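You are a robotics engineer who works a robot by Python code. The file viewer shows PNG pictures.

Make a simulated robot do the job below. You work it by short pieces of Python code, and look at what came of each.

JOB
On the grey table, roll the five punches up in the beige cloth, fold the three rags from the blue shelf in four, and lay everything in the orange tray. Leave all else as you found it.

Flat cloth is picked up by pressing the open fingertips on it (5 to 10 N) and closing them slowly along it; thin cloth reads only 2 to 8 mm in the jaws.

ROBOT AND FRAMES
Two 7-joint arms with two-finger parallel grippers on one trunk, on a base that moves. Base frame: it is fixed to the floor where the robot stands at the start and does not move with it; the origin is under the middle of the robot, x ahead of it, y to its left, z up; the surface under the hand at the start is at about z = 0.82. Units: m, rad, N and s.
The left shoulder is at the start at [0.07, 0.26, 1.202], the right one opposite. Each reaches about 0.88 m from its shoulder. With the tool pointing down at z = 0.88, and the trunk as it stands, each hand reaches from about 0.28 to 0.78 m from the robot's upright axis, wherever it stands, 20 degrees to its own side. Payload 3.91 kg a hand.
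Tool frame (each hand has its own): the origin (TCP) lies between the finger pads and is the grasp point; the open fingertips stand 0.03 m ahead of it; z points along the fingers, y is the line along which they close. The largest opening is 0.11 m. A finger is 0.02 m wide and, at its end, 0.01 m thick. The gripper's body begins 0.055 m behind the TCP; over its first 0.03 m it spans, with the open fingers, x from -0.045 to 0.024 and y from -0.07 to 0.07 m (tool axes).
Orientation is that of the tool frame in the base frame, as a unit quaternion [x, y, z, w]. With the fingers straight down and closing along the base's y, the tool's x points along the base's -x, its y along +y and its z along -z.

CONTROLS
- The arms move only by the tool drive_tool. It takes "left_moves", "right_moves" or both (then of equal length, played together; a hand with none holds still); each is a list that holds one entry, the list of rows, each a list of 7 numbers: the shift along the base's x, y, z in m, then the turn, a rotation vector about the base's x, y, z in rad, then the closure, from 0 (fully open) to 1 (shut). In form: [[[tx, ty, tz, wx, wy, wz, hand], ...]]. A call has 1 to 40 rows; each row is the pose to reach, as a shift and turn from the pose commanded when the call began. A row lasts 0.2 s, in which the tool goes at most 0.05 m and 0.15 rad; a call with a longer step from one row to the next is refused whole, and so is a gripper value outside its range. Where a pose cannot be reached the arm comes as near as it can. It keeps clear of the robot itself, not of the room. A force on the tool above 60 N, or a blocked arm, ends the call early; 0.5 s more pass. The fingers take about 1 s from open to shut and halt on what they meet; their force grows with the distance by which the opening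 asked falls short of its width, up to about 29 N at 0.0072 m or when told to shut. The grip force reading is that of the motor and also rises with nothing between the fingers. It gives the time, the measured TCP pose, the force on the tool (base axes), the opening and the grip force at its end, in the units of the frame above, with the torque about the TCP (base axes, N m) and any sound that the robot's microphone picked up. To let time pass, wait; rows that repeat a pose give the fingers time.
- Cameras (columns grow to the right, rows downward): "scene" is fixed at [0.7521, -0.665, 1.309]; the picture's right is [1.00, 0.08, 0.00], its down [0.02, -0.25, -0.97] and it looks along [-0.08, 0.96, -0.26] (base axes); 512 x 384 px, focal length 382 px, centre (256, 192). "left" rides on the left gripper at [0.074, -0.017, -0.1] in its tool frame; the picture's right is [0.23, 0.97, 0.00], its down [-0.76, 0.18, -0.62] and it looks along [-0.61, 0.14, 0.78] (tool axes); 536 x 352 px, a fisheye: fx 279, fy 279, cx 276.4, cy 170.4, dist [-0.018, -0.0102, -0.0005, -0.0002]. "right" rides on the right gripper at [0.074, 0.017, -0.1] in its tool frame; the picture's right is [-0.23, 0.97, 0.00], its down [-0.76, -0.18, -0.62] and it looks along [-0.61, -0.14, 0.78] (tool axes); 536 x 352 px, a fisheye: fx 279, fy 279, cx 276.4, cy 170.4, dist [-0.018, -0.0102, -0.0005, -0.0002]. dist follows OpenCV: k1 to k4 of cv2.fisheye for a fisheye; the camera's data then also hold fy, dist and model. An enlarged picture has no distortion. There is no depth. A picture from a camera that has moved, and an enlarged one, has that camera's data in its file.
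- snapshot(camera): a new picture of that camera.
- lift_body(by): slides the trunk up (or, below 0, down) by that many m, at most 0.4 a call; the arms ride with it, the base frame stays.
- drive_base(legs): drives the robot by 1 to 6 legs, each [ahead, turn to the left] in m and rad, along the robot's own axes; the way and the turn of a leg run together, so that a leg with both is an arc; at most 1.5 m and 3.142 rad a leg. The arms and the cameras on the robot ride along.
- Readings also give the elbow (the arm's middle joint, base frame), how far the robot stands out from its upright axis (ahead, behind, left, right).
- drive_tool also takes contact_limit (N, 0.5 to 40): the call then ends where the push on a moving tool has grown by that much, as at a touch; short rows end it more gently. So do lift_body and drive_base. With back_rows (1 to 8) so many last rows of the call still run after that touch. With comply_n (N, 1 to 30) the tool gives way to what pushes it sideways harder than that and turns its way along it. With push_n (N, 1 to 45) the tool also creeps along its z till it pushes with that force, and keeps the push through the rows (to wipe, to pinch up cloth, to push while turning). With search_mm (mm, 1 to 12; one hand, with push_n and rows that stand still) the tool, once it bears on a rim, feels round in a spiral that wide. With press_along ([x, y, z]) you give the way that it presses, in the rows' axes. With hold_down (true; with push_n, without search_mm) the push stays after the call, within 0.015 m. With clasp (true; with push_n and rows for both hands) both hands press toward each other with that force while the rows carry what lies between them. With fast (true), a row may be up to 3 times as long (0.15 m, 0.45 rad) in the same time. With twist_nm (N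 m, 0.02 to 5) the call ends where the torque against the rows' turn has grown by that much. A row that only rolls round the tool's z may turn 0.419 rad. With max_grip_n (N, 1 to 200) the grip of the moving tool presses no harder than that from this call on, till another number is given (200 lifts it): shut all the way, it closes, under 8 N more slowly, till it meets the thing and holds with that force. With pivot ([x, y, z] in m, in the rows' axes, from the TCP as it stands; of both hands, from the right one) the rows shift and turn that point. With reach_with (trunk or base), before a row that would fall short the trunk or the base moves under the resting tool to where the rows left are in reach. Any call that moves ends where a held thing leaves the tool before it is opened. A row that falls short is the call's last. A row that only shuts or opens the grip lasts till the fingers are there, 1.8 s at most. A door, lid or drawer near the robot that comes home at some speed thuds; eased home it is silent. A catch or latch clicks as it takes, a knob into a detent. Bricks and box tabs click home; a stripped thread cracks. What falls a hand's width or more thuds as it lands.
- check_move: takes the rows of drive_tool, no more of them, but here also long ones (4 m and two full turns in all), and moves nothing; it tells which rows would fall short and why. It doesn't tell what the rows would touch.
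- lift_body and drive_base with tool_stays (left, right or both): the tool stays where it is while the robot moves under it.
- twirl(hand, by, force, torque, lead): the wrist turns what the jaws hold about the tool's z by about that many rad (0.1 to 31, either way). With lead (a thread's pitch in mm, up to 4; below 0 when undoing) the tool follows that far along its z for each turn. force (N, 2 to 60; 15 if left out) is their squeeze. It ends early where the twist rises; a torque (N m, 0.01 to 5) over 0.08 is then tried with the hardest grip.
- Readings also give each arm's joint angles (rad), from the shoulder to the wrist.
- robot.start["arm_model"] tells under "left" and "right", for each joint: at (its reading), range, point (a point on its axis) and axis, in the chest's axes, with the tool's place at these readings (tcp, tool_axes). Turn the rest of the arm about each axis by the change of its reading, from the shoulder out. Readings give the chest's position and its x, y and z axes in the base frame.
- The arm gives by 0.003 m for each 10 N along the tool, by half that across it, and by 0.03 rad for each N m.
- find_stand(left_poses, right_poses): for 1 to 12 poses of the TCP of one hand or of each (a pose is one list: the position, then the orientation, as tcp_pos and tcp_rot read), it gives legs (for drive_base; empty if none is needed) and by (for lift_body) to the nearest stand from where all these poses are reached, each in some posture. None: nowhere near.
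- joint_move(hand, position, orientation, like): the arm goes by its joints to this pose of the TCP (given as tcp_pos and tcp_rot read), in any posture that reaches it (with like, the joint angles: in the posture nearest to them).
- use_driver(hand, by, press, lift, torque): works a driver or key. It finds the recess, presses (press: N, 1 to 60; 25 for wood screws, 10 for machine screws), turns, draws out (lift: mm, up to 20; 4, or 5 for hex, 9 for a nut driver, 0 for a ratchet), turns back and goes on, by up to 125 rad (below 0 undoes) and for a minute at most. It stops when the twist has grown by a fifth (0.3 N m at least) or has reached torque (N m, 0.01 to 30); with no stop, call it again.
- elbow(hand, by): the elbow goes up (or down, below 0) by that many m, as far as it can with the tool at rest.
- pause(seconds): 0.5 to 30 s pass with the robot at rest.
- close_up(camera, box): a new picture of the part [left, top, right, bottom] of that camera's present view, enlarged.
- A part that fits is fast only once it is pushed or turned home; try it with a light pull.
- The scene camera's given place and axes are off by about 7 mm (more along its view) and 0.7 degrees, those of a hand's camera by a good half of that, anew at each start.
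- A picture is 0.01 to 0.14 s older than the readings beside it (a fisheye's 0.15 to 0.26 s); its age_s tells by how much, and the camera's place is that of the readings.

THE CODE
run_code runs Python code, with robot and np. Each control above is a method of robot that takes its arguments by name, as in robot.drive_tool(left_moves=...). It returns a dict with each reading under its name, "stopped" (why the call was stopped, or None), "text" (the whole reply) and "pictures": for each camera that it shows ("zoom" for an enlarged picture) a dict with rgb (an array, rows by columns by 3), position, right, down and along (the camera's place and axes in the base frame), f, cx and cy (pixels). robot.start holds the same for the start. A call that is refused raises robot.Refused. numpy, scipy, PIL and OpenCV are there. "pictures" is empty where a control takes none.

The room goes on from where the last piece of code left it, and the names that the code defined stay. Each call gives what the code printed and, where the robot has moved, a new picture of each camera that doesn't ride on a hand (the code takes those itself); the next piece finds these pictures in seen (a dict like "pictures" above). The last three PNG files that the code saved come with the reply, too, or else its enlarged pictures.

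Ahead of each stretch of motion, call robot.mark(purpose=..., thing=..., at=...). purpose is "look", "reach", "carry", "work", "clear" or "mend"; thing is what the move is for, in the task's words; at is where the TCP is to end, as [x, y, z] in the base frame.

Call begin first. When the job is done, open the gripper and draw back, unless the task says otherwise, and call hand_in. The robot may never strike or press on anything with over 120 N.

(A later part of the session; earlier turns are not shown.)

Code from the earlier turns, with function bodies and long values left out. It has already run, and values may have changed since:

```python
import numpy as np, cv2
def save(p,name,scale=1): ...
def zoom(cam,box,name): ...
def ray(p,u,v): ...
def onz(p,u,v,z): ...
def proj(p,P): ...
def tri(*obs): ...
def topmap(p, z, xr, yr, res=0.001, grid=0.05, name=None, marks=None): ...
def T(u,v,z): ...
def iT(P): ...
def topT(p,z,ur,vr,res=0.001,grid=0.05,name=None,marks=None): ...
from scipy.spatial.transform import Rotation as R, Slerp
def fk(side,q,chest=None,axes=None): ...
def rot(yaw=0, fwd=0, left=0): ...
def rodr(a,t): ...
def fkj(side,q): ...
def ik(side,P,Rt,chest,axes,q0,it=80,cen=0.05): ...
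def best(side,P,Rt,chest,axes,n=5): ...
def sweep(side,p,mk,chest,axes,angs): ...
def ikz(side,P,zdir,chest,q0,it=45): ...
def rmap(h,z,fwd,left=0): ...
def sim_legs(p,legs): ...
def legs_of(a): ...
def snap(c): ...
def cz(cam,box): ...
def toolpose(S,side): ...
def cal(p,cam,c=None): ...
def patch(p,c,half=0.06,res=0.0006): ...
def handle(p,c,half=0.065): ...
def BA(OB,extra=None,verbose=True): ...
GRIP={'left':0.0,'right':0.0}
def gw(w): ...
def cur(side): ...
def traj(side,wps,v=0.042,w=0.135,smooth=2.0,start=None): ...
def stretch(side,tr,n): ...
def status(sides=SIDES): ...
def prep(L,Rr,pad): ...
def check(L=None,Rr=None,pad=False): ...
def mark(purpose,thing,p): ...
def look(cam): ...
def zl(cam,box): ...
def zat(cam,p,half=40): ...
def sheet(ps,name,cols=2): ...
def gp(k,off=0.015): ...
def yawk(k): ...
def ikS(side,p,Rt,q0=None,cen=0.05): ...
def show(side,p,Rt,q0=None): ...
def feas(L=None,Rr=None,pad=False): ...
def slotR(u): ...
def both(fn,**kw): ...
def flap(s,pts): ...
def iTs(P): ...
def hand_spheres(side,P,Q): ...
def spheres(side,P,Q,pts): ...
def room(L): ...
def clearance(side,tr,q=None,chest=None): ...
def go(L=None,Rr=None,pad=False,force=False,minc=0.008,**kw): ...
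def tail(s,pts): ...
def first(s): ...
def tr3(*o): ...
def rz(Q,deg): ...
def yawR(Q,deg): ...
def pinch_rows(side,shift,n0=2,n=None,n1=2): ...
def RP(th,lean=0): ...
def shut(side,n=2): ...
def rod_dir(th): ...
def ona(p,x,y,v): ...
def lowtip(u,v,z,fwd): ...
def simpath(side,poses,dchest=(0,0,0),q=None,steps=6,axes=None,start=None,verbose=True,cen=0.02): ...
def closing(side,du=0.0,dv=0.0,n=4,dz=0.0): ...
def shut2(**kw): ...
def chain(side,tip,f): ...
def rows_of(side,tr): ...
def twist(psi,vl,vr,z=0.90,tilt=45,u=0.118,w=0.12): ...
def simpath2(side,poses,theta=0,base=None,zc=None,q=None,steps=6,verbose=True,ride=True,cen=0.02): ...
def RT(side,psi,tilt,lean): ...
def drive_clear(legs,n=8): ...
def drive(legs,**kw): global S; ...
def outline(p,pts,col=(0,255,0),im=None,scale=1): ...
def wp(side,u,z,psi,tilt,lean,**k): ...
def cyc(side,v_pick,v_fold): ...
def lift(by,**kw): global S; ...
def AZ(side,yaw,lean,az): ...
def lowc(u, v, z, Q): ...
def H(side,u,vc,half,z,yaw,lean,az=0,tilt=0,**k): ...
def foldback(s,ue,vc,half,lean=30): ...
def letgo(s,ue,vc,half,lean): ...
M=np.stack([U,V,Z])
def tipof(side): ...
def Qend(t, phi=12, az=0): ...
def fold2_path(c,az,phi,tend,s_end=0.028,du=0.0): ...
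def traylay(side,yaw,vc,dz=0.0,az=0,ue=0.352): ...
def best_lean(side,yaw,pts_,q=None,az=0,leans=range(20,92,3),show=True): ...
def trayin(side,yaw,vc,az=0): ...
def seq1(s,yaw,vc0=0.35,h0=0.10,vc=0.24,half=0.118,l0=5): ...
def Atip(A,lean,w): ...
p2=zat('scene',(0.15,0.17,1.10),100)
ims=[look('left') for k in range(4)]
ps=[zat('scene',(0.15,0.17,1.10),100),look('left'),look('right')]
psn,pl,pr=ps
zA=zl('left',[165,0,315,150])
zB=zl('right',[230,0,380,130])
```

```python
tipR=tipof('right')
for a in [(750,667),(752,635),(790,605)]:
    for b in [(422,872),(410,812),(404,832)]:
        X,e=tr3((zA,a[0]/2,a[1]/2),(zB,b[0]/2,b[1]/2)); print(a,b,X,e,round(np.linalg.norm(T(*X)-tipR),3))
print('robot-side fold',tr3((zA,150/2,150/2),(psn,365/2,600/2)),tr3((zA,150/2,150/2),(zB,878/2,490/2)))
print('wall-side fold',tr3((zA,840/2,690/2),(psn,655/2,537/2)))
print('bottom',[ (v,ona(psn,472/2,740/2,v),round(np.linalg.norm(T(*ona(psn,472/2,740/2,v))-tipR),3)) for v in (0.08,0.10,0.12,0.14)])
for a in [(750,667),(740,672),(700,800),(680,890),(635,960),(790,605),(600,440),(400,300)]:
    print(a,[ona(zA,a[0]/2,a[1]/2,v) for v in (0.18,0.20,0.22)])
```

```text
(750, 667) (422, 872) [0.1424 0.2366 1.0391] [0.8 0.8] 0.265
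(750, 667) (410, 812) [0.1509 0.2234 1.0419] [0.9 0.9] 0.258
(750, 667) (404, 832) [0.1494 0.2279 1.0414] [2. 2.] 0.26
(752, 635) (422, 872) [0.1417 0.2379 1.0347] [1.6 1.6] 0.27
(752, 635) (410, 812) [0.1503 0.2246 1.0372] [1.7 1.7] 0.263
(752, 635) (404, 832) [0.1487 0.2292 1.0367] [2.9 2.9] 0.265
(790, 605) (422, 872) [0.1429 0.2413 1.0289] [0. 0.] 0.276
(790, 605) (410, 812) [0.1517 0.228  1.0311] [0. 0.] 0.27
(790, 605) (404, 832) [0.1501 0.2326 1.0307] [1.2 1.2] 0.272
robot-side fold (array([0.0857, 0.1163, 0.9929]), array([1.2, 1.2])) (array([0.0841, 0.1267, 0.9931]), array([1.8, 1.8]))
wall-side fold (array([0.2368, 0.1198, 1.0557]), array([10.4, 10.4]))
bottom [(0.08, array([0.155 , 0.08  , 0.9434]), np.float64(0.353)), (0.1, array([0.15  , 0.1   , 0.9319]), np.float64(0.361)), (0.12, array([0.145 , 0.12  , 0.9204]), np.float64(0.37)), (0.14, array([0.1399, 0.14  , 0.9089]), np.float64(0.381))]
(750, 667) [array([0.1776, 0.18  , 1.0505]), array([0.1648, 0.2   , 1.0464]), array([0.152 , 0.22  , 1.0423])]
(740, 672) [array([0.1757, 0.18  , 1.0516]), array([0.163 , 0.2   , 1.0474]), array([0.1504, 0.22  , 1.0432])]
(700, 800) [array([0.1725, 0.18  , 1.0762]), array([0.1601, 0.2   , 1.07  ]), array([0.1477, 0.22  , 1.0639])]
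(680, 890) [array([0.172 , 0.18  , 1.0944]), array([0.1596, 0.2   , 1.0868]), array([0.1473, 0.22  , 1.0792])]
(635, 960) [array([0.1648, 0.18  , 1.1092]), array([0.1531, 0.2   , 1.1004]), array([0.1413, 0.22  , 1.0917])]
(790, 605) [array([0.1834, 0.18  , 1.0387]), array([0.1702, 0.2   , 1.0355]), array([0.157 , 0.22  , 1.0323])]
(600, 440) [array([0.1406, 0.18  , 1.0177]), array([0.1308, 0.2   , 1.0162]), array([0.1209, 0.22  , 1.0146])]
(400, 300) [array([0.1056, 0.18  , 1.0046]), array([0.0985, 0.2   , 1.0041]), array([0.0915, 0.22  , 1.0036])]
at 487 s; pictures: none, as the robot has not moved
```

```python
Qg=yawR(rot(-90,0,-73),10)
tg=np.array([0.148,0.2155,1.046]); zd=M@Qg[:,2]
L=traj('left',[dict(tip=tuple(tg-0.05*zd),R=Qg,g=gw(0.04),v=0.022),dict(tip=tuple(tg),v=0.014)])
mark('reach','green rag',tuple(tg-0.03*zd))
go(L)
ps=[zat('scene',(0.15,0.17,1.10),100),look('left'),look('right')]
save(ps[1],'a.png',2); save(zl('left',[210,40,370,200]),'b.png',2); save(zl('right',[230,20,380,170]),'c.png',2)
```

```text
>> ["left joints allow a turn about the tool's z of: [4.363, -1.745]"]
t 489.4 9 rows
left tcp [0.1432 0.2434 1.0551] tip [0.1483 0.2151 1.0463] z [ 0.17 -0.94 -0.29] F [0.2 0.5 0. ] w 0.0395 gf 0.0 q [1.4, 0.69, -1.84, 1.95, -0.02, 0.06, 1.28] elb [0.01 0.7  1.21]
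at 490 s; pictures: scene, a.png, b.png, c.png
```

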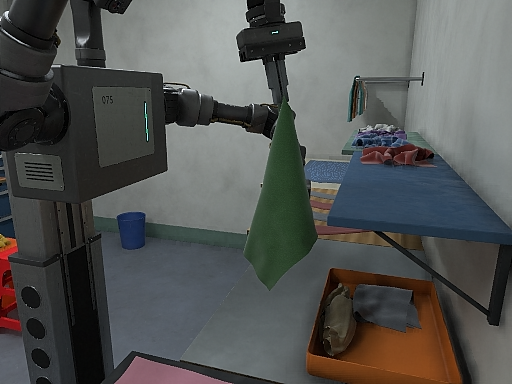

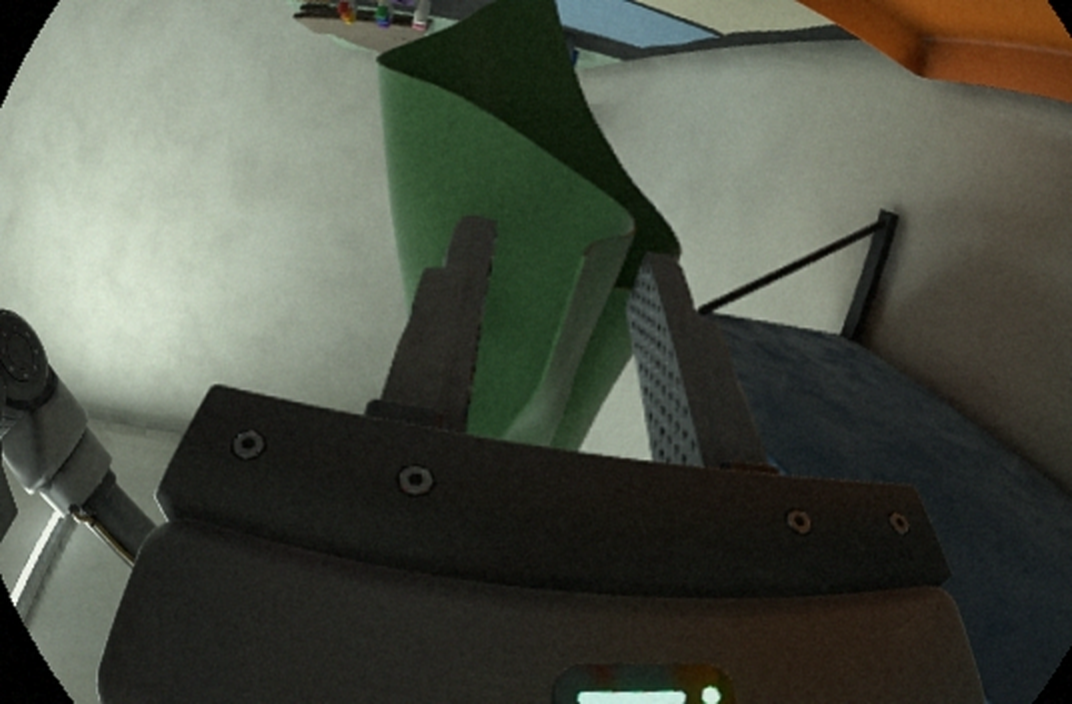

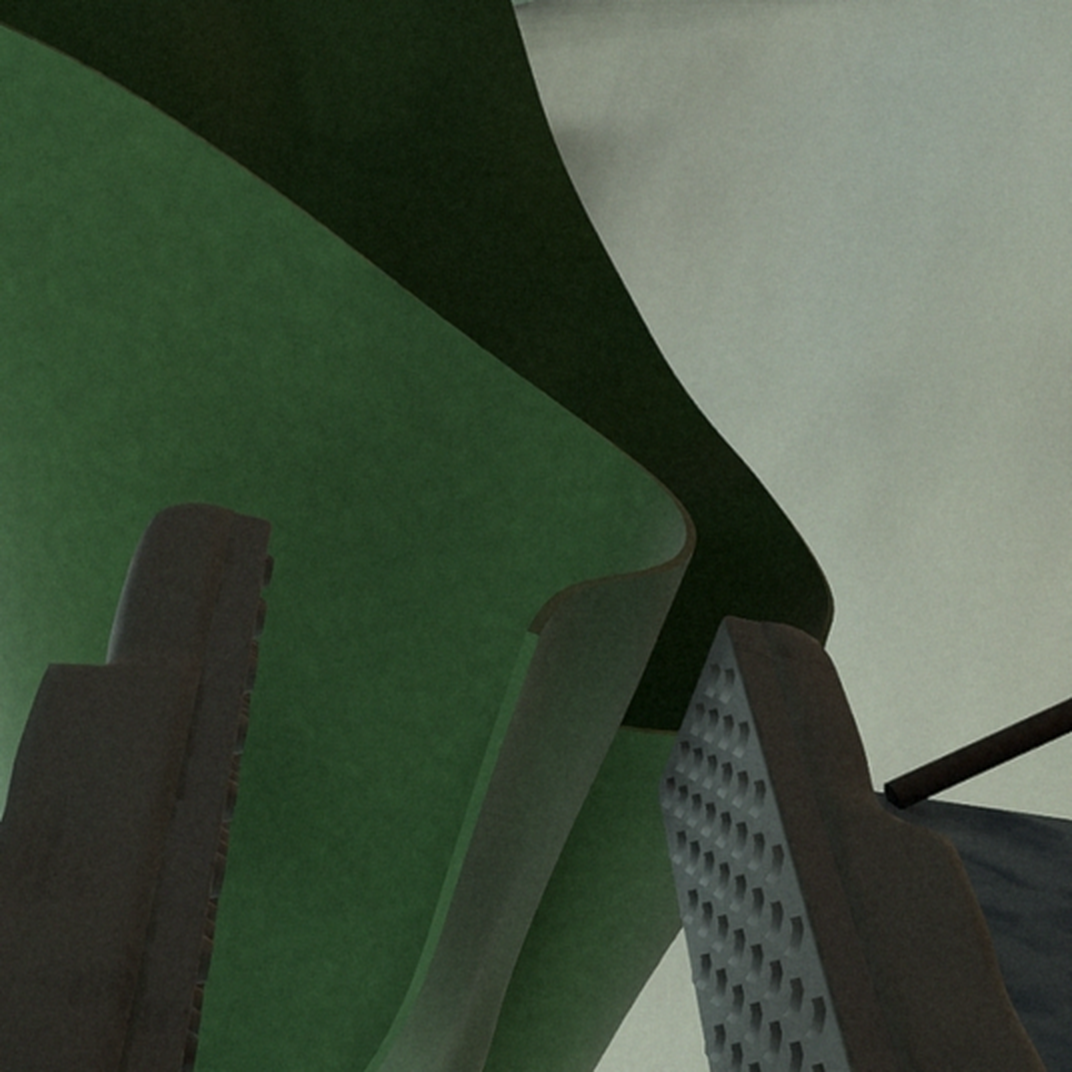

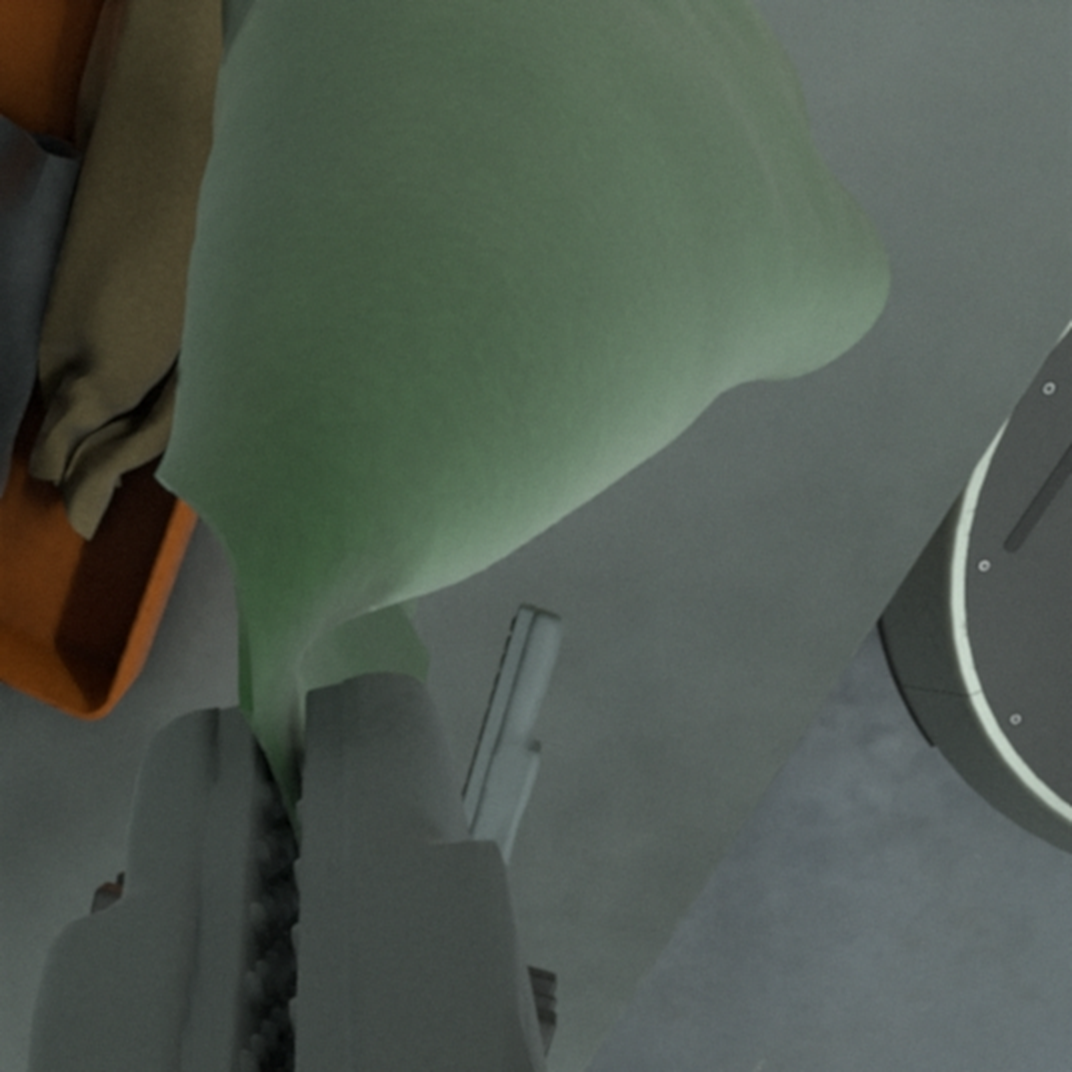

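```python
zC=zl('left',[210,40,370,200]); save(zC,'a.png',2)
def intool(X,side):
    P,Q=cur(side); return np.round(Q.T@(T(*X)-(P+0.03*Q[:,2])),4)
for a,b in [((748,667),(533,632)),((752,635),(560,590)),((790,605),(695,540))]:
    X,e=tr3((zA,a[0]/2,a[1]/2),(zC,b[0]/2,b[1]/2)); print(X,e,intool(X,'left'),round(np.linalg.norm(T(*X)-tipR),3))
```

```text
[0.1485 0.2248 1.0408] [0.6 0.6] [ 0.008   0.002  -0.0074] 0.26
[0.1525 0.218  1.0377] [0.1 0.1] [0.0088 0.0047 0.0005] 0.261
[0.1759 0.1914 1.0358] [1. 1.] [0.0016 0.023  0.0301] 0.258
at 490 s; pictures: a.png
```

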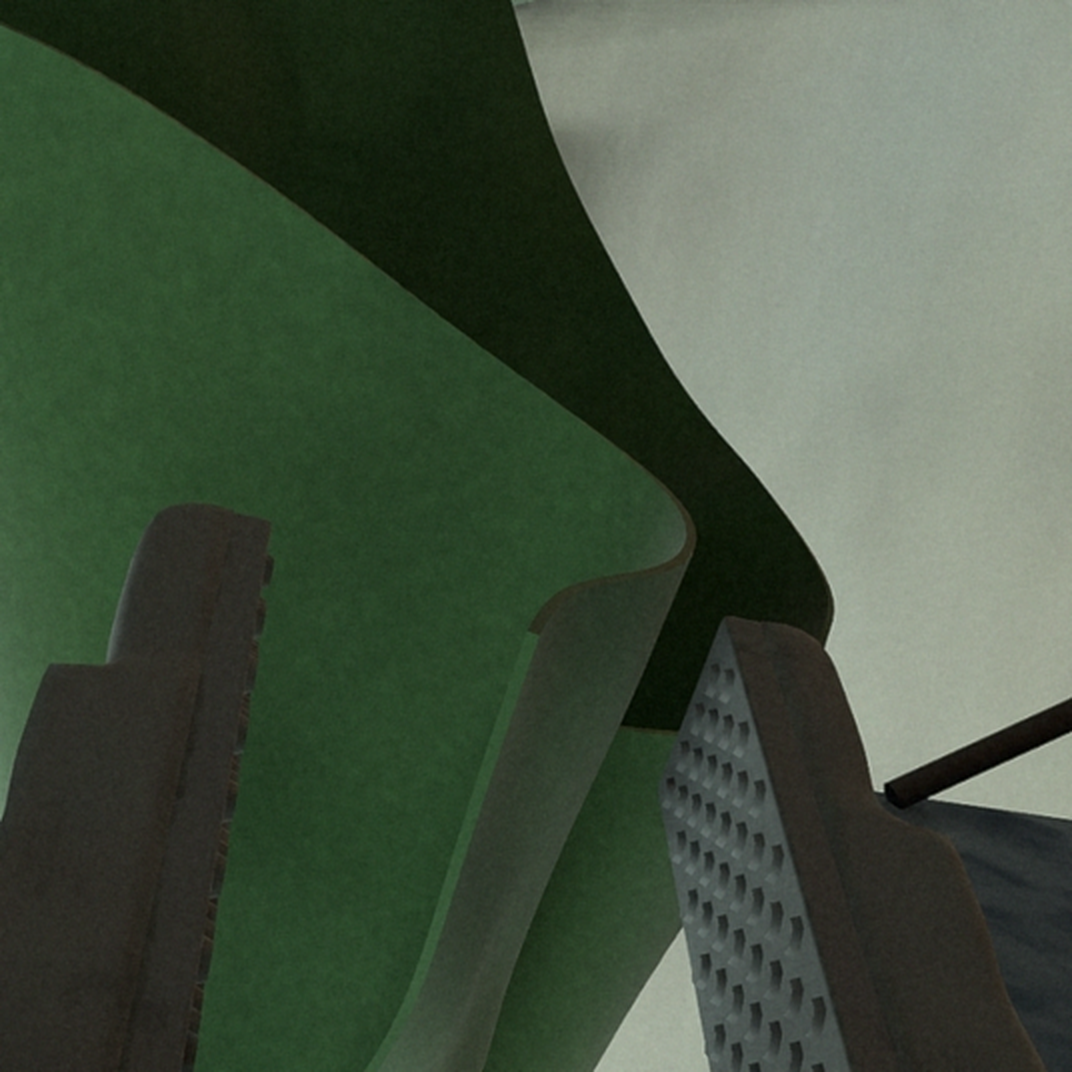

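```python
P,Q=cur('left'); d=Q@np.array([-0.003,0.007,0.012])
go([(P+d*0.5,Q,GRIP['left']),(P+d,Q,GRIP['left'])])
shut('left',1)
save(zl('left',[210,40,370,200]),'a.png',2)
```

```text
>> ["left joints allow a turn about the tool's z of: [4.363, -1.745]"]
t 490.4 2 rows
left tcp [0.1524 0.232  1.0541] tip [0.1575 0.2038 1.0453] z [ 0.17 -0.94 -0.29] F [0.1 0.1 0. ] w 0.0395 gf 0.0 q [1.4, 0.65, -1.83, 1.91, -0.02, 0.07, 1.29] elb [0.02 0.69 1.21]
  >> ["left joints allow a turn about the tool's z of: [4.363, -1.745]"]
t 491.8 1 rows
left tcp [0.1524 0.2326 1.0538] tip [0.1575 0.2044 1.045 ] z [ 0.17 -0.94 -0.29] F [0.2 0.5 0.2] w 0.0019 gf 29.0 q [1.4, 0.65, -1.83, 1.91, -0.02, 0.07, 1.29] elb [0.02 0.69 1.21]
at 493 s; pictures: scene, a.png
```

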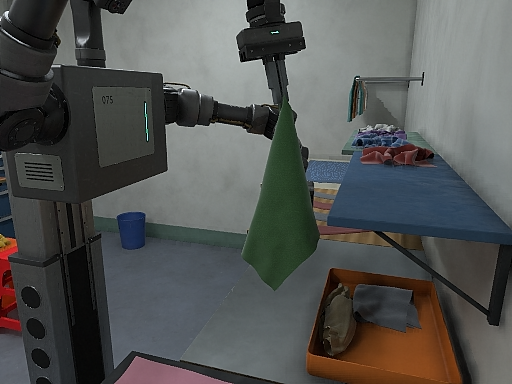

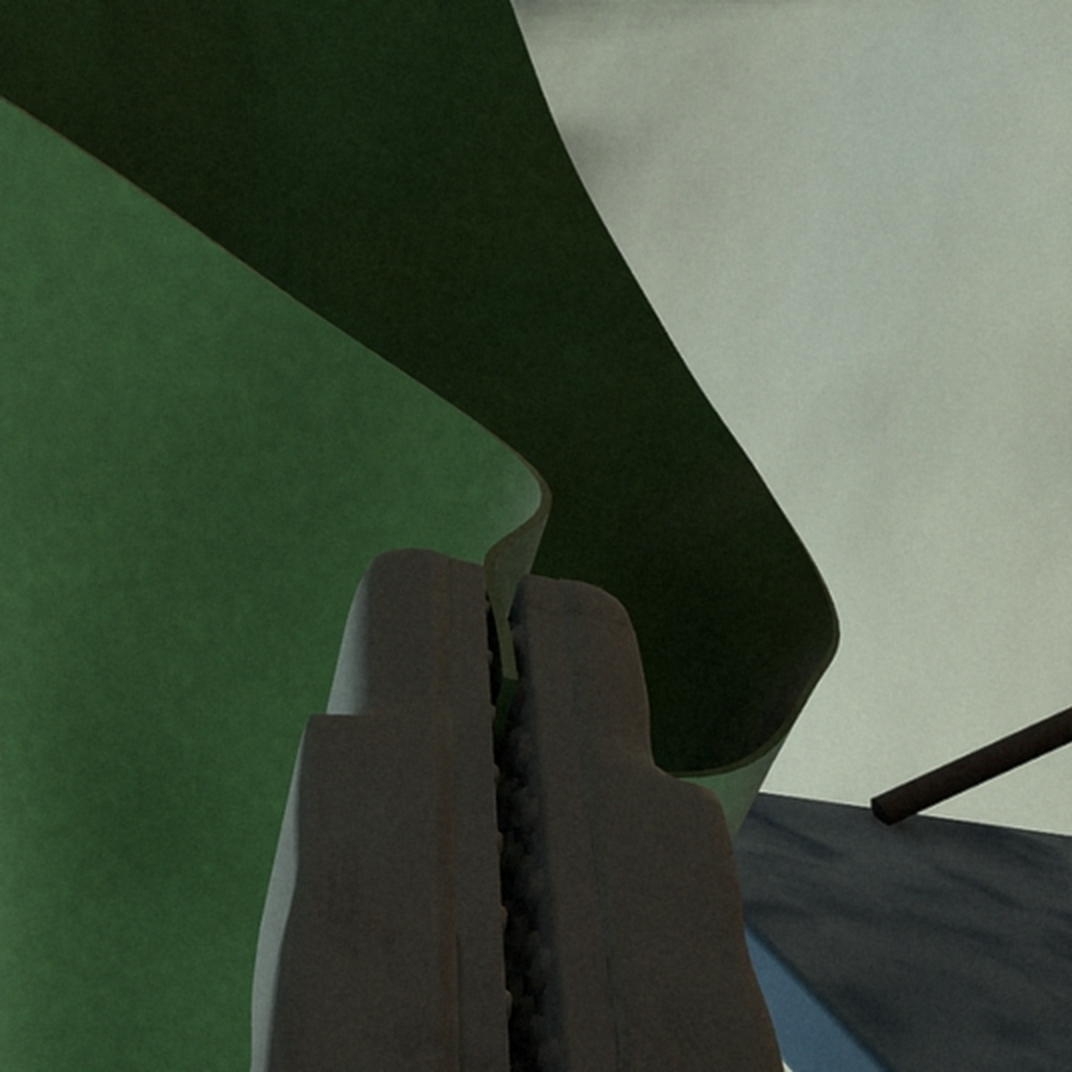

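```python
vc=0.235; half=0.1225
def GL(u,z,lean,**k): return dict(tip=(u,vc+half,z),R=rot(-90,lean),**k)
def GR(u,z,roll,t,**k): return dict(tip=(u,vc-half,z),R=rot(90+roll,0,t),**k)
tL=iT(tipof('left')); tR=iT(tipof('right')); m0=(tL+tR)/2; d0=tL-tR; a0=np.arctan2(-d0[2],d0[1]); print(np.degrees(a0),np.linalg.norm(d0))
m1=np.array([0.10,vc,1.16])
sL=Slerp([0,1],R.from_matrix([cur('left')[1],rot(-90,0)])); sR=Slerp([0,1],R.from_matrix([cur('right')[1],rot(90,0,76)]))
wl=[];wr=[]
for f in (0.25,0.5,0.75,1.0):
    a=a0*(1-f); m=m0+(m1-m0)*f; d=np.array([d0[0]*(1-f),np.cos(a)*2*half,-np.sin(a)*2*half])
    wl.append(dict(tip=tuple(m+d/2),R=sL(f).as_matrix(),n=3.5)); wr.append(dict(tip=tuple(m-d/2),R=sR(f).as_matrix(),n=3.5))
wl2=[GL(0.02,1.10,0,n=7)]; wr2=[GR(0.02,1.10,0,76,n=7)]
wl3=[GL(0.025,1.072,0,n=3),GL(0.08,1.052,4,n=3),GL(0.16,1.0,14,n=5),GL(0.215,0.95,25,n=4),GL(0.125,0.90,25,n=5),GL(0.05,0.835,33,n=5)]
wr3=[GR(0.025,1.072,0,76,n=3),GR(0.08,1.052,0,76,n=3),GR(0.16,1.0,0,76,n=5),GR(0.215,0.95,10,74,n=4),GR(0.125,0.90,45,65,n=5),GR(0.05,0.838,80,48,n=5)]
L=traj('left',wl+wl2+wl3); Rr=traj('right',wr+wr2+wr3)
print(len(L),len(Rr),feas(L,Rr)[1][:700])
print([round(c[0],3) for c in clearance('left',L)]); print([(round(c[0],3),c[1][:3]) for c in clearance('right',Rr)])
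print(np.round([np.linalg.norm((a[0]+0.03*a[1][:,2])-(b[0]+0.03*b[1][:,2])) for a,b in zip(L,Rr)],3))
```

```text
77.53135737264384 0.25050242046570115
48 49 every row is in reach
[0.048, 0.048, 0.05, 0.052, 0.056, 0.06, 0.063, 0.069, 0.078, 0.088, 0.099, 0.11, 0.122, 0.134, 0.143, 0.147, 0.149, 0.153, 0.157, 0.163, 0.169, 0.174, 0.172, 0.168, 0.161, 0.148, 0.131, 0.115, 0.101, 0.088, 0.075, 0.063, 0.051, 0.043, 0.04, 0.037, 0.04, 0.054, 0.075, 0.095, 0.116, 0.127, 0.112, 0.097, 0.083, 0.073, 0.07, 0.069]
[(0.26, 'bod'), (0.256, 'bod'), (0.249, 'bod'), (0.241, 'bod'), (0.231, 'bod'), (0.219, 'bod'), (0.205, 'bod'), (0.191, 'bod'), (0.176, 'bod'), (0.159, 'bod'), (0.143, 'bod'), (0.127, 'bod'), (0.113, 'bod'), (0.101, 'bod'), (0.096, 'bod'), (0.099, 'bod'), (0.107, 'bod'), (0.117, 'bod'), (0.128, 'bod'), (0.139, 'bod'), (0.15, 'bod'), (0.16, 'bod'), (0.164, 'bod'), (0.163, 'bod'), (0.161, 'bod'), (0.151, 'bod'), (0.134, 'bod'), (0.117, 'bod'), (0.101, 'bod'), (0.087, 'bod'), (0.076, 'bod'), (0.067, 'bod'), (0.063, 'bod'), (0.063, 'bod'), (0.066, 'bod'), (0.073, 'bod'), (0.063, 'cam'), (0.057, 'cam'), (0.056, 'cam'), (0.055, 'cam'), (0.052, 'cam'), (0.051, 'cam'), (0.051, 'cam'), (0.045, 'bod'), (0.037, 'bod'), (0.03, 'bod'), (0.024, 'bod'), (0.02, 'bod'), (0.019, 'bod')]
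[0.249 0.246 0.244 0.244 0.243 0.242 0.242 0.243 0.243 0.242 0.243 0.244
 0.242 0.243 0.244 0.245 0.245 0.245 0.245 0.245 0.245 0.245 0.245 0.245
 0.245 0.245 0.245 0.245 0.245 0.245 0.245 0.245 0.245 0.245 0.245 0.245
 0.245 0.245 0.245 0.245 0.246 0.246 0.246 0.245 0.245 0.246 0.245 0.245]
at 494 s; pictures: scene
```

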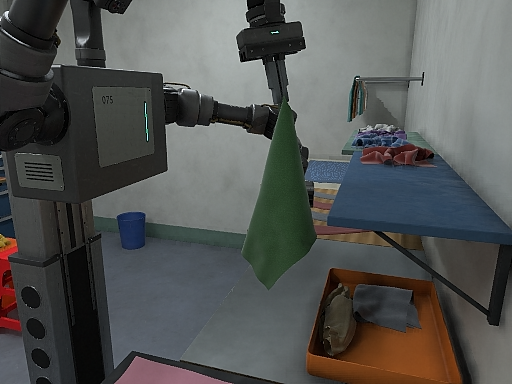

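```python
for w_ in wl+wr: w_['n']=4
wl2=[GL(0.035,1.125,0,n=6)]; wr2=[GR(0.035,1.125,0,76,n=6)]
L=traj('left',wl+wl2,smooth=3); Rr=traj('right',wr+wr2,smooth=3); print(len(L),len(Rr))
mark('work','green rag',(0.035,vc+half,1.155))
go(L,Rr)
ps=[zat('scene',(0.05,0.23,1.0),95),look('left'),look('right')]
save(ps[0],'a.png',2); save(ps[1],'b.png',2); save(ps[2],'c.png',2)
```

```text
25 25
  >> ["left joints allow a turn about the tool's z of: [4.887, -1.047]", "right joints allow a turn about the tool's z of: [1.745, -4.189]"]
t 499.4 25 rows
left tcp [0.0345 0.3573 1.155 ] tip [0.0345 0.3572 1.125 ] z [ 0. -0. -1.] F [ 0.6  0.1 -0.4] w 0.0019 gf 29.5 q [2.3, 0.35, -1.96, 2.23, -1.05, 0.46, 1.88] elb [-0.01  0.58  1.5 ]
right tcp [0.0354 0.083  1.1322] tip [0.0354 0.1121 1.1249] z [-0.    0.97 -0.24] F [ 2.3  0.9 -0.9] w 0.0023 gf 28.7 q [1.48, 1.12, -1.73, 2.27, -0.19, 0.37, 1.26] elb [-0.11 -0.37  1.25]
at 500 s; pictures: scene, a.png, b.png, c.png
```

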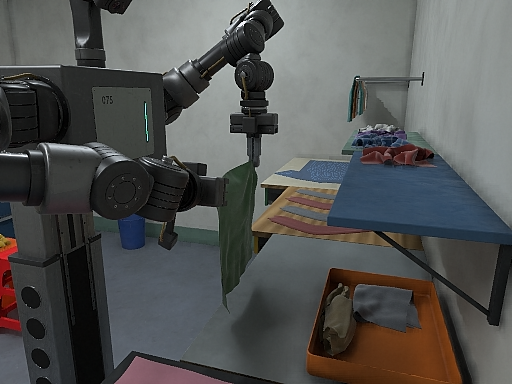

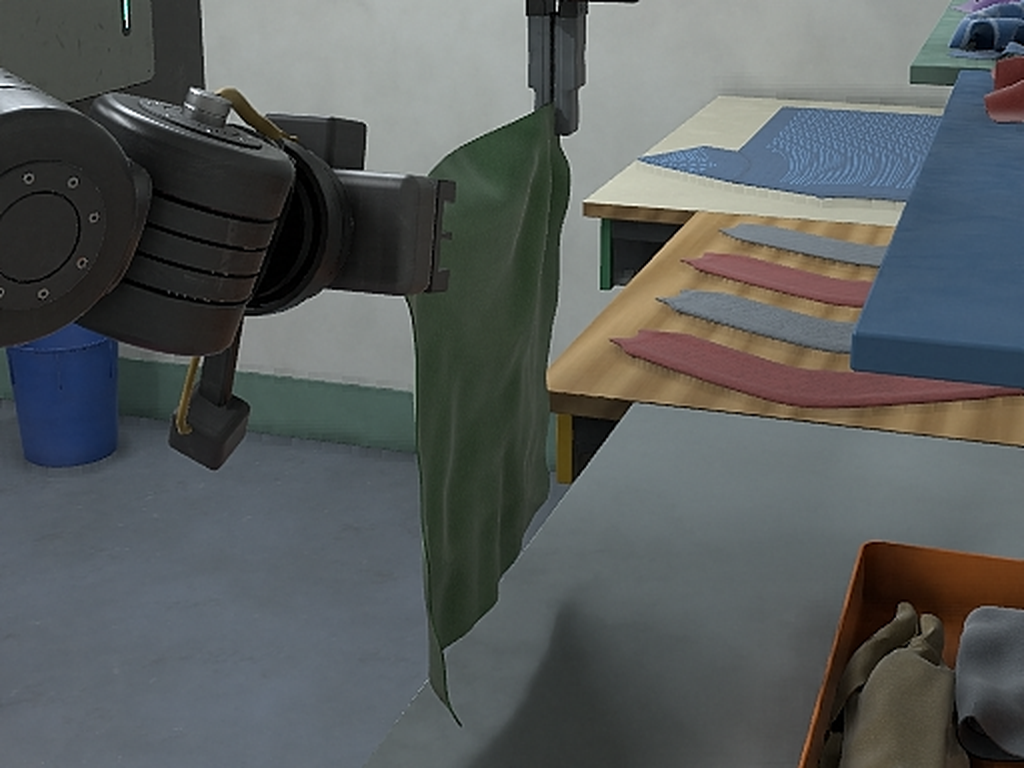

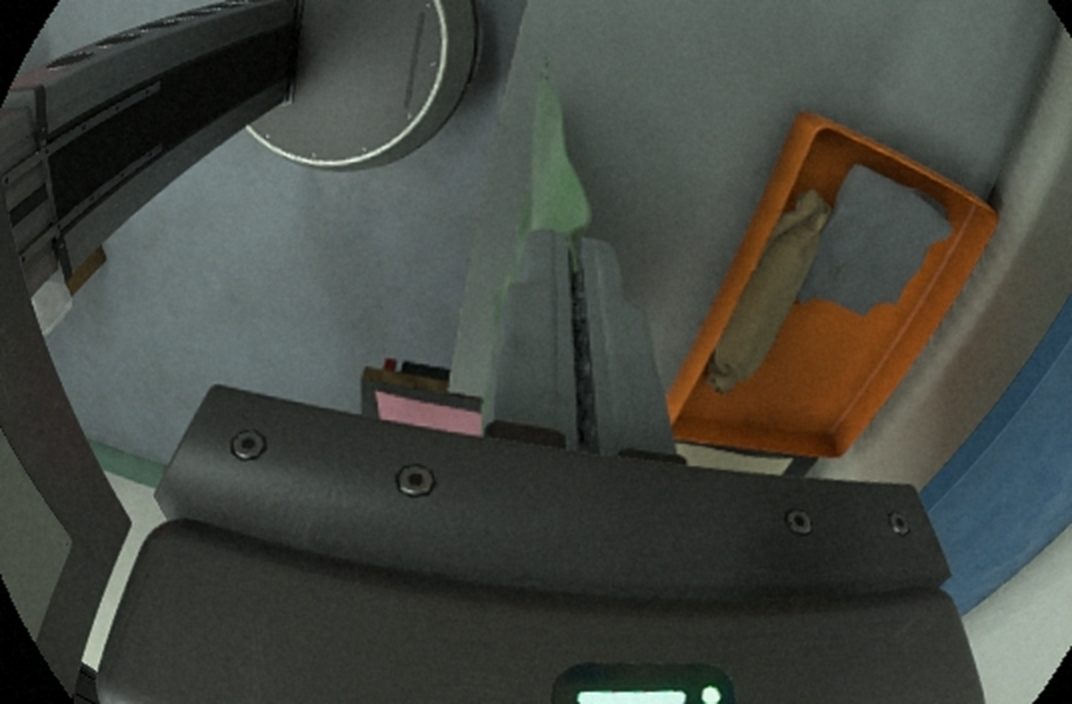

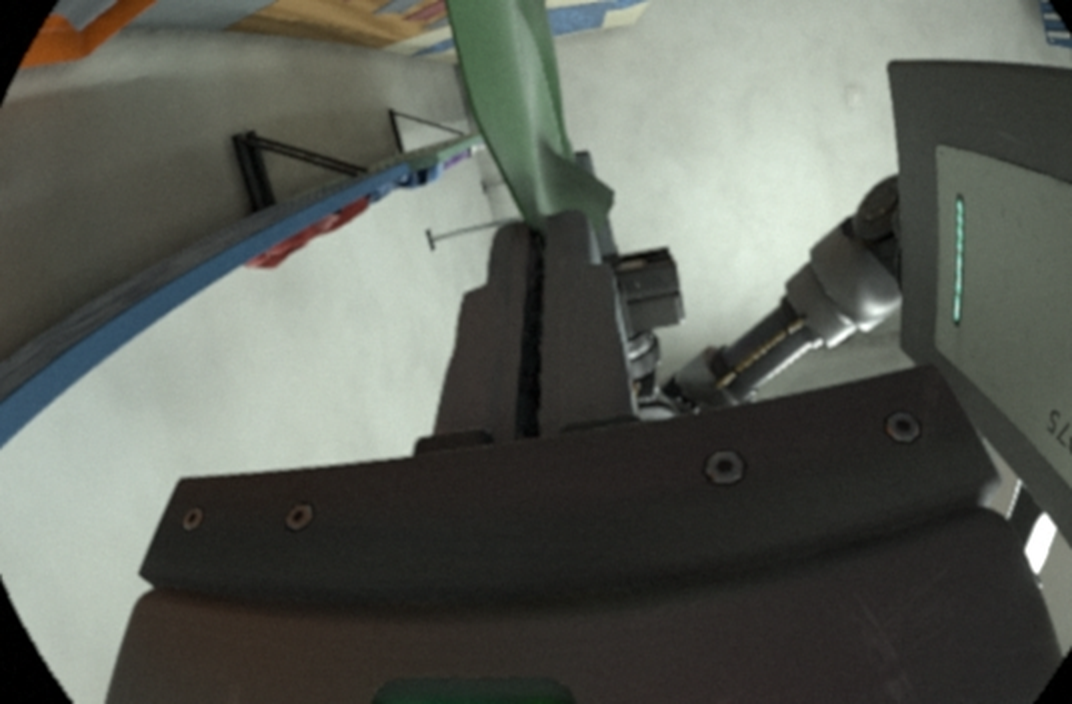

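```python
psn=zat('scene',(0.05,0.23,0.9),50); save(psn,'a.png',2)
print(ona(ps[0],460/2,725/2,0.10),ona(ps[0],430/2,650/2,0.10),ona(ps[0],548/2,495/2,0.367))
wl3=[GL(-0.012,1.10,0,n=3),GL(-0.012,1.07,0,n=2.5),GL(0.08,1.05,4,n=5),GL(0.16,1.0,14,n=5),GL(0.215,0.95,25,n=4)]
wr3=[GR(-0.012,1.10,0,76,n=3),GR(-0.012,1.07,0,76,n=2.5),GR(0.08,1.05,0,76,n=5),GR(0.16,1.0,0,76,n=5),GR(0.215,0.95,10,74,n=4)]
L=traj('left',wl3); Rr=traj('right',wr3); print(len(L),len(Rr),feas(L,Rr)[1][:500])
```

```text
[0.0656 0.1    0.8649] [0.0496 0.1    0.9046] [0.028  0.367  0.8718]
22 22 every row is in reach
at 500 s; pictures: scene, a.png
```

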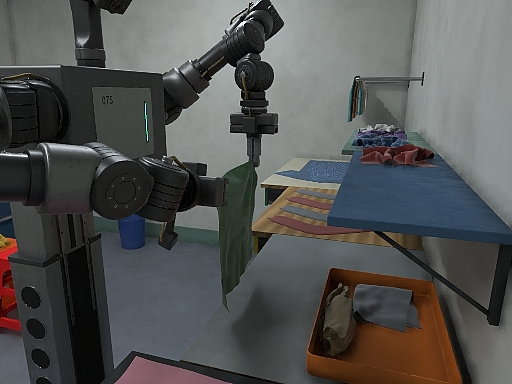

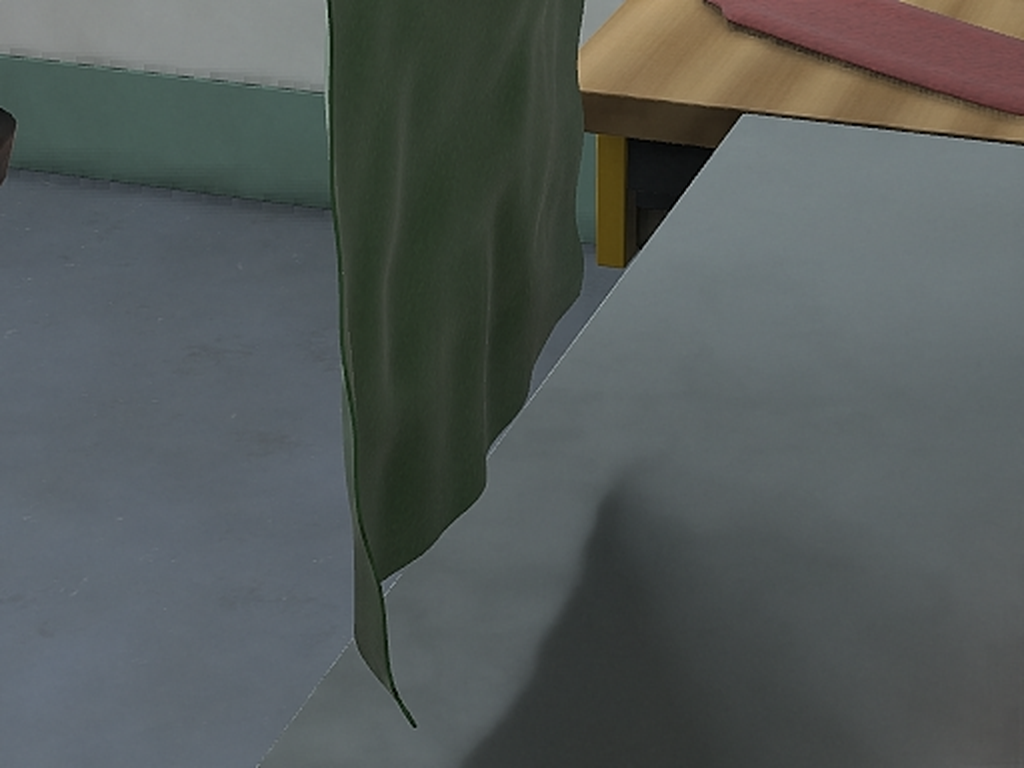

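```python
for ub,ln in [(-0.032,-6),(-0.03,-12),(-0.025,-12)]:
    wl3=[GL(ub,1.11,ln,n=4.5),GL(ub,1.065,ln,n=3.5),GL(0.08,1.05,4,n=6),GL(0.16,1.0,14,n=5),GL(0.215,0.95,25,n=4)]
    wr3=[GR(ub,1.11,0,76,n=4.5),GR(ub,1.065,0,76,n=3.5),GR(0.08,1.05,0,76,n=6),GR(0.16,1.0,0,76,n=5),GR(0.215,0.95,10,74,n=4)]
    L=traj('left',wl3); Rr=traj('right',wr3); ok,t=feas(L,Rr); print(ub,ln,len(L),len(Rr),t[:400])
    if ok: break
if ok:
    mark('work','green rag',(0.202,vc+half,0.977))
    go(L,Rr)
    ps=[zat('scene',(0.12,0.23,0.87),60),look('left'),look('right')]
    save(ps[0],'a.png',2); save(ps[1],'b.png',2); save(ps[2],'c.png',2)
```

```text
-0.032 -6 25 25 every row is in reach
  >> ["left joints allow a turn about the tool's z of: [4.712, -1.571]", "right joints allow a turn about the tool's z of: [2.967, -4.363]"]
t 506.5 25 rows
left tcp [0.2024 0.3582 0.9771] tip [0.2149 0.3584 0.9499] z [ 0.42  0.   -0.91] F [ 0.4  0.2 -0.6] w 0.0019 gf 29.4 q [1.84, 0.25, -2.18, 1.86, -0.99, -0.33, 1.56] elb [0.07 0.55 1.35]
right tcp [0.215  0.083  0.9586] tip [0.215  0.1118 0.9502] z [-0.    0.96 -0.28] F [ 2.1  0.8 -0.8] w 0.0023 gf 28.9 q [1.26, 0.68, -1.83, 1.35, -0.08, 0.8, 0.87] elb [-0.01 -0.25  1.17]
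at 506 s; pictures: scene, a.png, b.png, c.png
```

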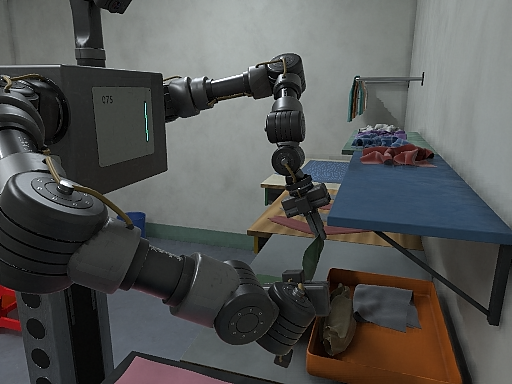

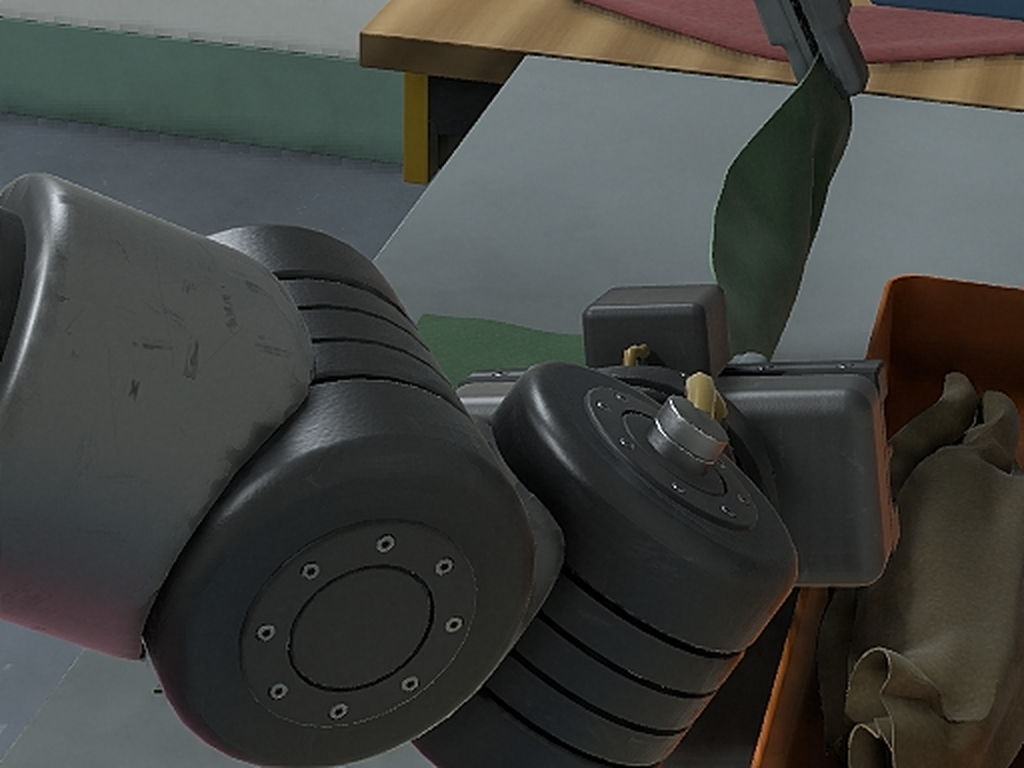

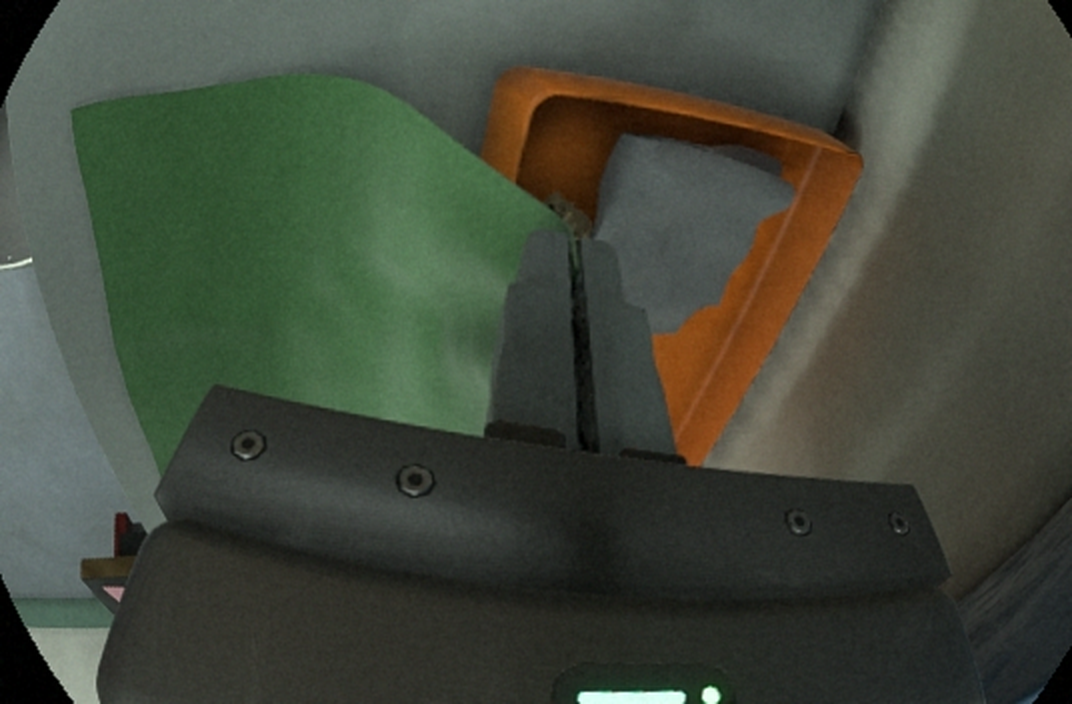

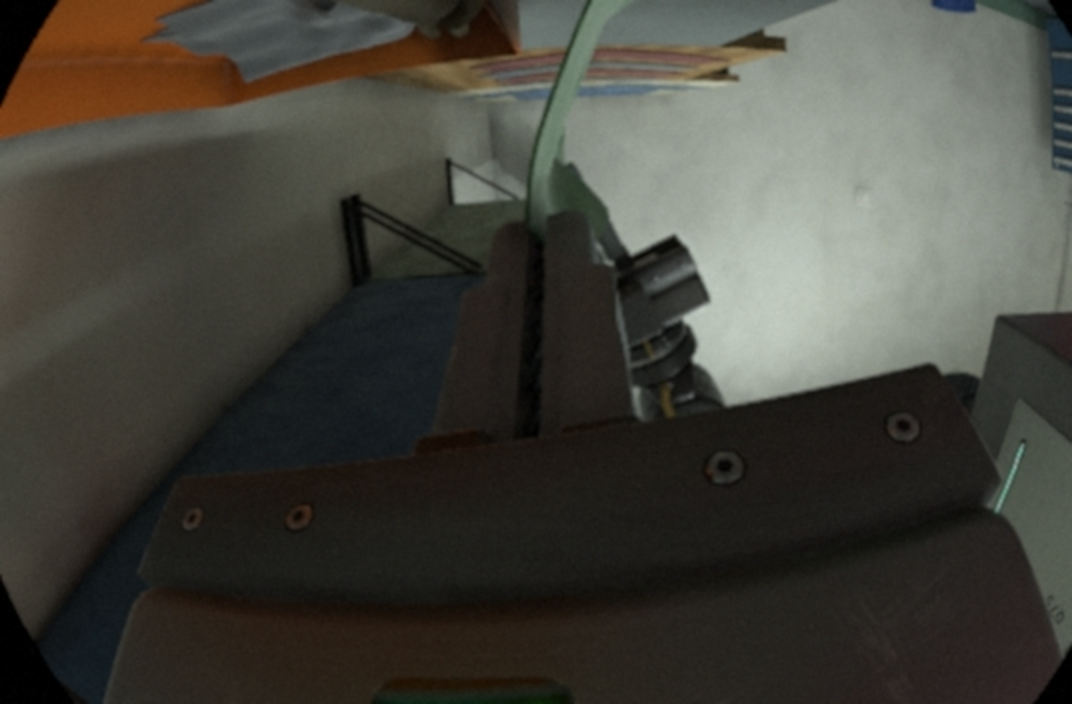

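```python
psn,pl,pr=ps
print('left corner',iT(onz(pl,72/2,108/2,0.822)),iT(onz(psn,422/2,316/2,0.822)))
for x,y in [(90,220),(115,350),(160,470)]: print(np.round(iT(onz(pl,x/2,y/2,0.822)),4))
print('right corner',iT(onz(psn,153/2,691/2,0.821)))
for x,y in [(150,95),(230,82)]: print('left hem',np.round(iT(onz(pl,x/2,y/2,0.822)),4))
save(zat('scene',(0.045,0.1,0.82),16),'a.png',2)
```

```text
left corner [0.04265181 0.37239519 0.822     ] [0.04354168 0.36511042 0.822     ]
[0.0447 0.3182 0.822 ]
[0.0402 0.2418 0.822 ]
[0.0392 0.1398 0.822 ]
right corner [0.03626418 0.08810222 0.821     ]
left hem [0.0816 0.3722 0.822 ]
left hem [0.1178 0.3741 0.822 ]
at 506 s; pictures: a.png
```

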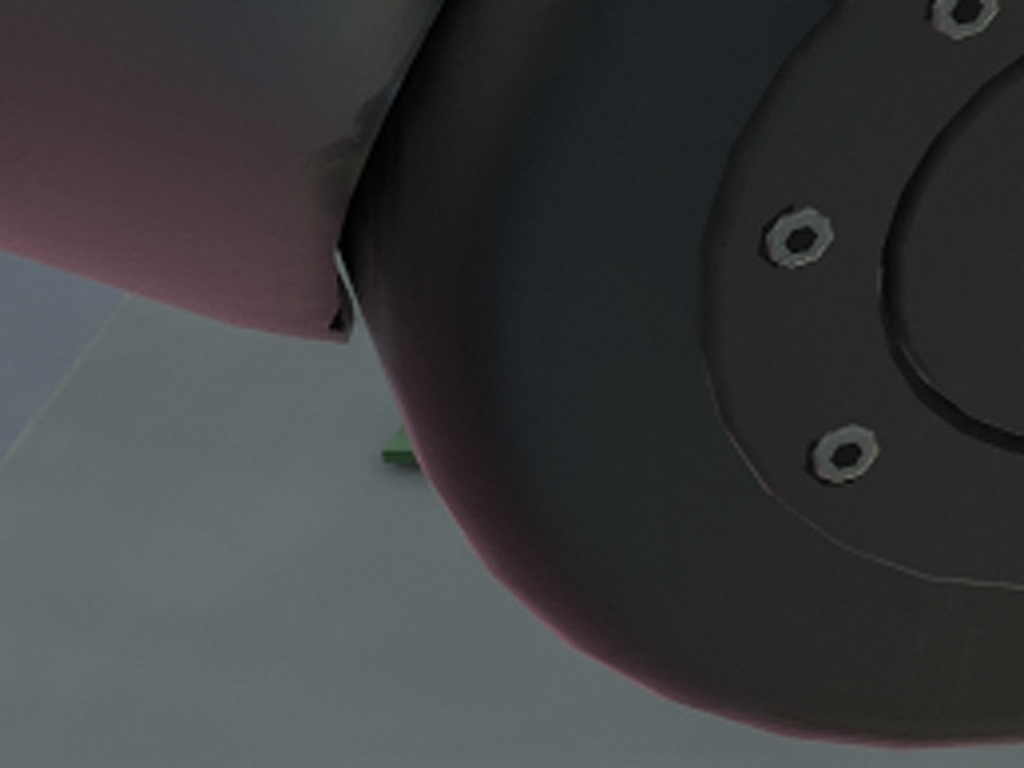

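```python
def WL(u,v,z,lean,**k): return dict(tip=(u,v,z),R=rot(-90,lean),**k)
def WR(u,v,z,roll,t,**k): return dict(tip=(u,v,z),R=rot(90+roll,0,t),**k)
wl=[WL(0.188,0.358,0.937,24,n=2.5),WL(0.135,0.358,0.903,25,n=4),WL(0.085,0.359,0.86,31,n=4),WL(0.062,0.359,0.835,33,n=3.5)]
wr=[WR(0.184,0.111,0.937,24,70,n=2.5),WR(0.128,0.109,0.903,48,63,n=4),WR(0.076,0.107,0.861,70,52,n=4),WR(0.052,0.106,0.836,84,45,n=3.5)]
L=traj('left',wl); Rr=traj('right',wr); print(len(L),len(Rr),feas(L,Rr)[1][:400])
mark('work','green rag',(0.046,0.359,0.86))
go(L,Rr)
ps=[zat('scene',(0.10,0.23,0.84),50),look('left'),look('right')]
save(ps[0],'a.png',2); save(ps[1],'b.png',2); save(ps[2],'c.png',2)
```

```text
16 16 every row is in reach
  clearance right row 15 0.023 ('body', 'right table')
  >> ["left joints allow a turn about the tool's z of: [5.411, -0.524]", "right joints allow a turn about the tool's z of: [3.665, -2.618]"]
t 509.9 16 rows
left tcp [0.0449 0.3585 0.8607] tip [0.0613 0.3583 0.8356] z [ 0.55 -0.   -0.84] F [ 0.2 -2.5 -0.3] w 0.0019 gf 29.0 q [1.52, -0.06, -2.42, 2.2, -1.34, -0.96, 2.43] elb [0.08 0.44 1.23]
right tcp [0.0519 0.0861 0.8567] tip [0.0518 0.1074 0.8355] z [-0.    0.71 -0.71] F [ 1.7  3.2 -0.2] w 0.0023 gf 29.2 q [1.36, 0.74, -2.16, 1.92, -0.23, 0.04, -0.5] elb [-0.01 -0.27  1.19]
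at 510 s; pictures: scene, a.png, b.png, c.png
```

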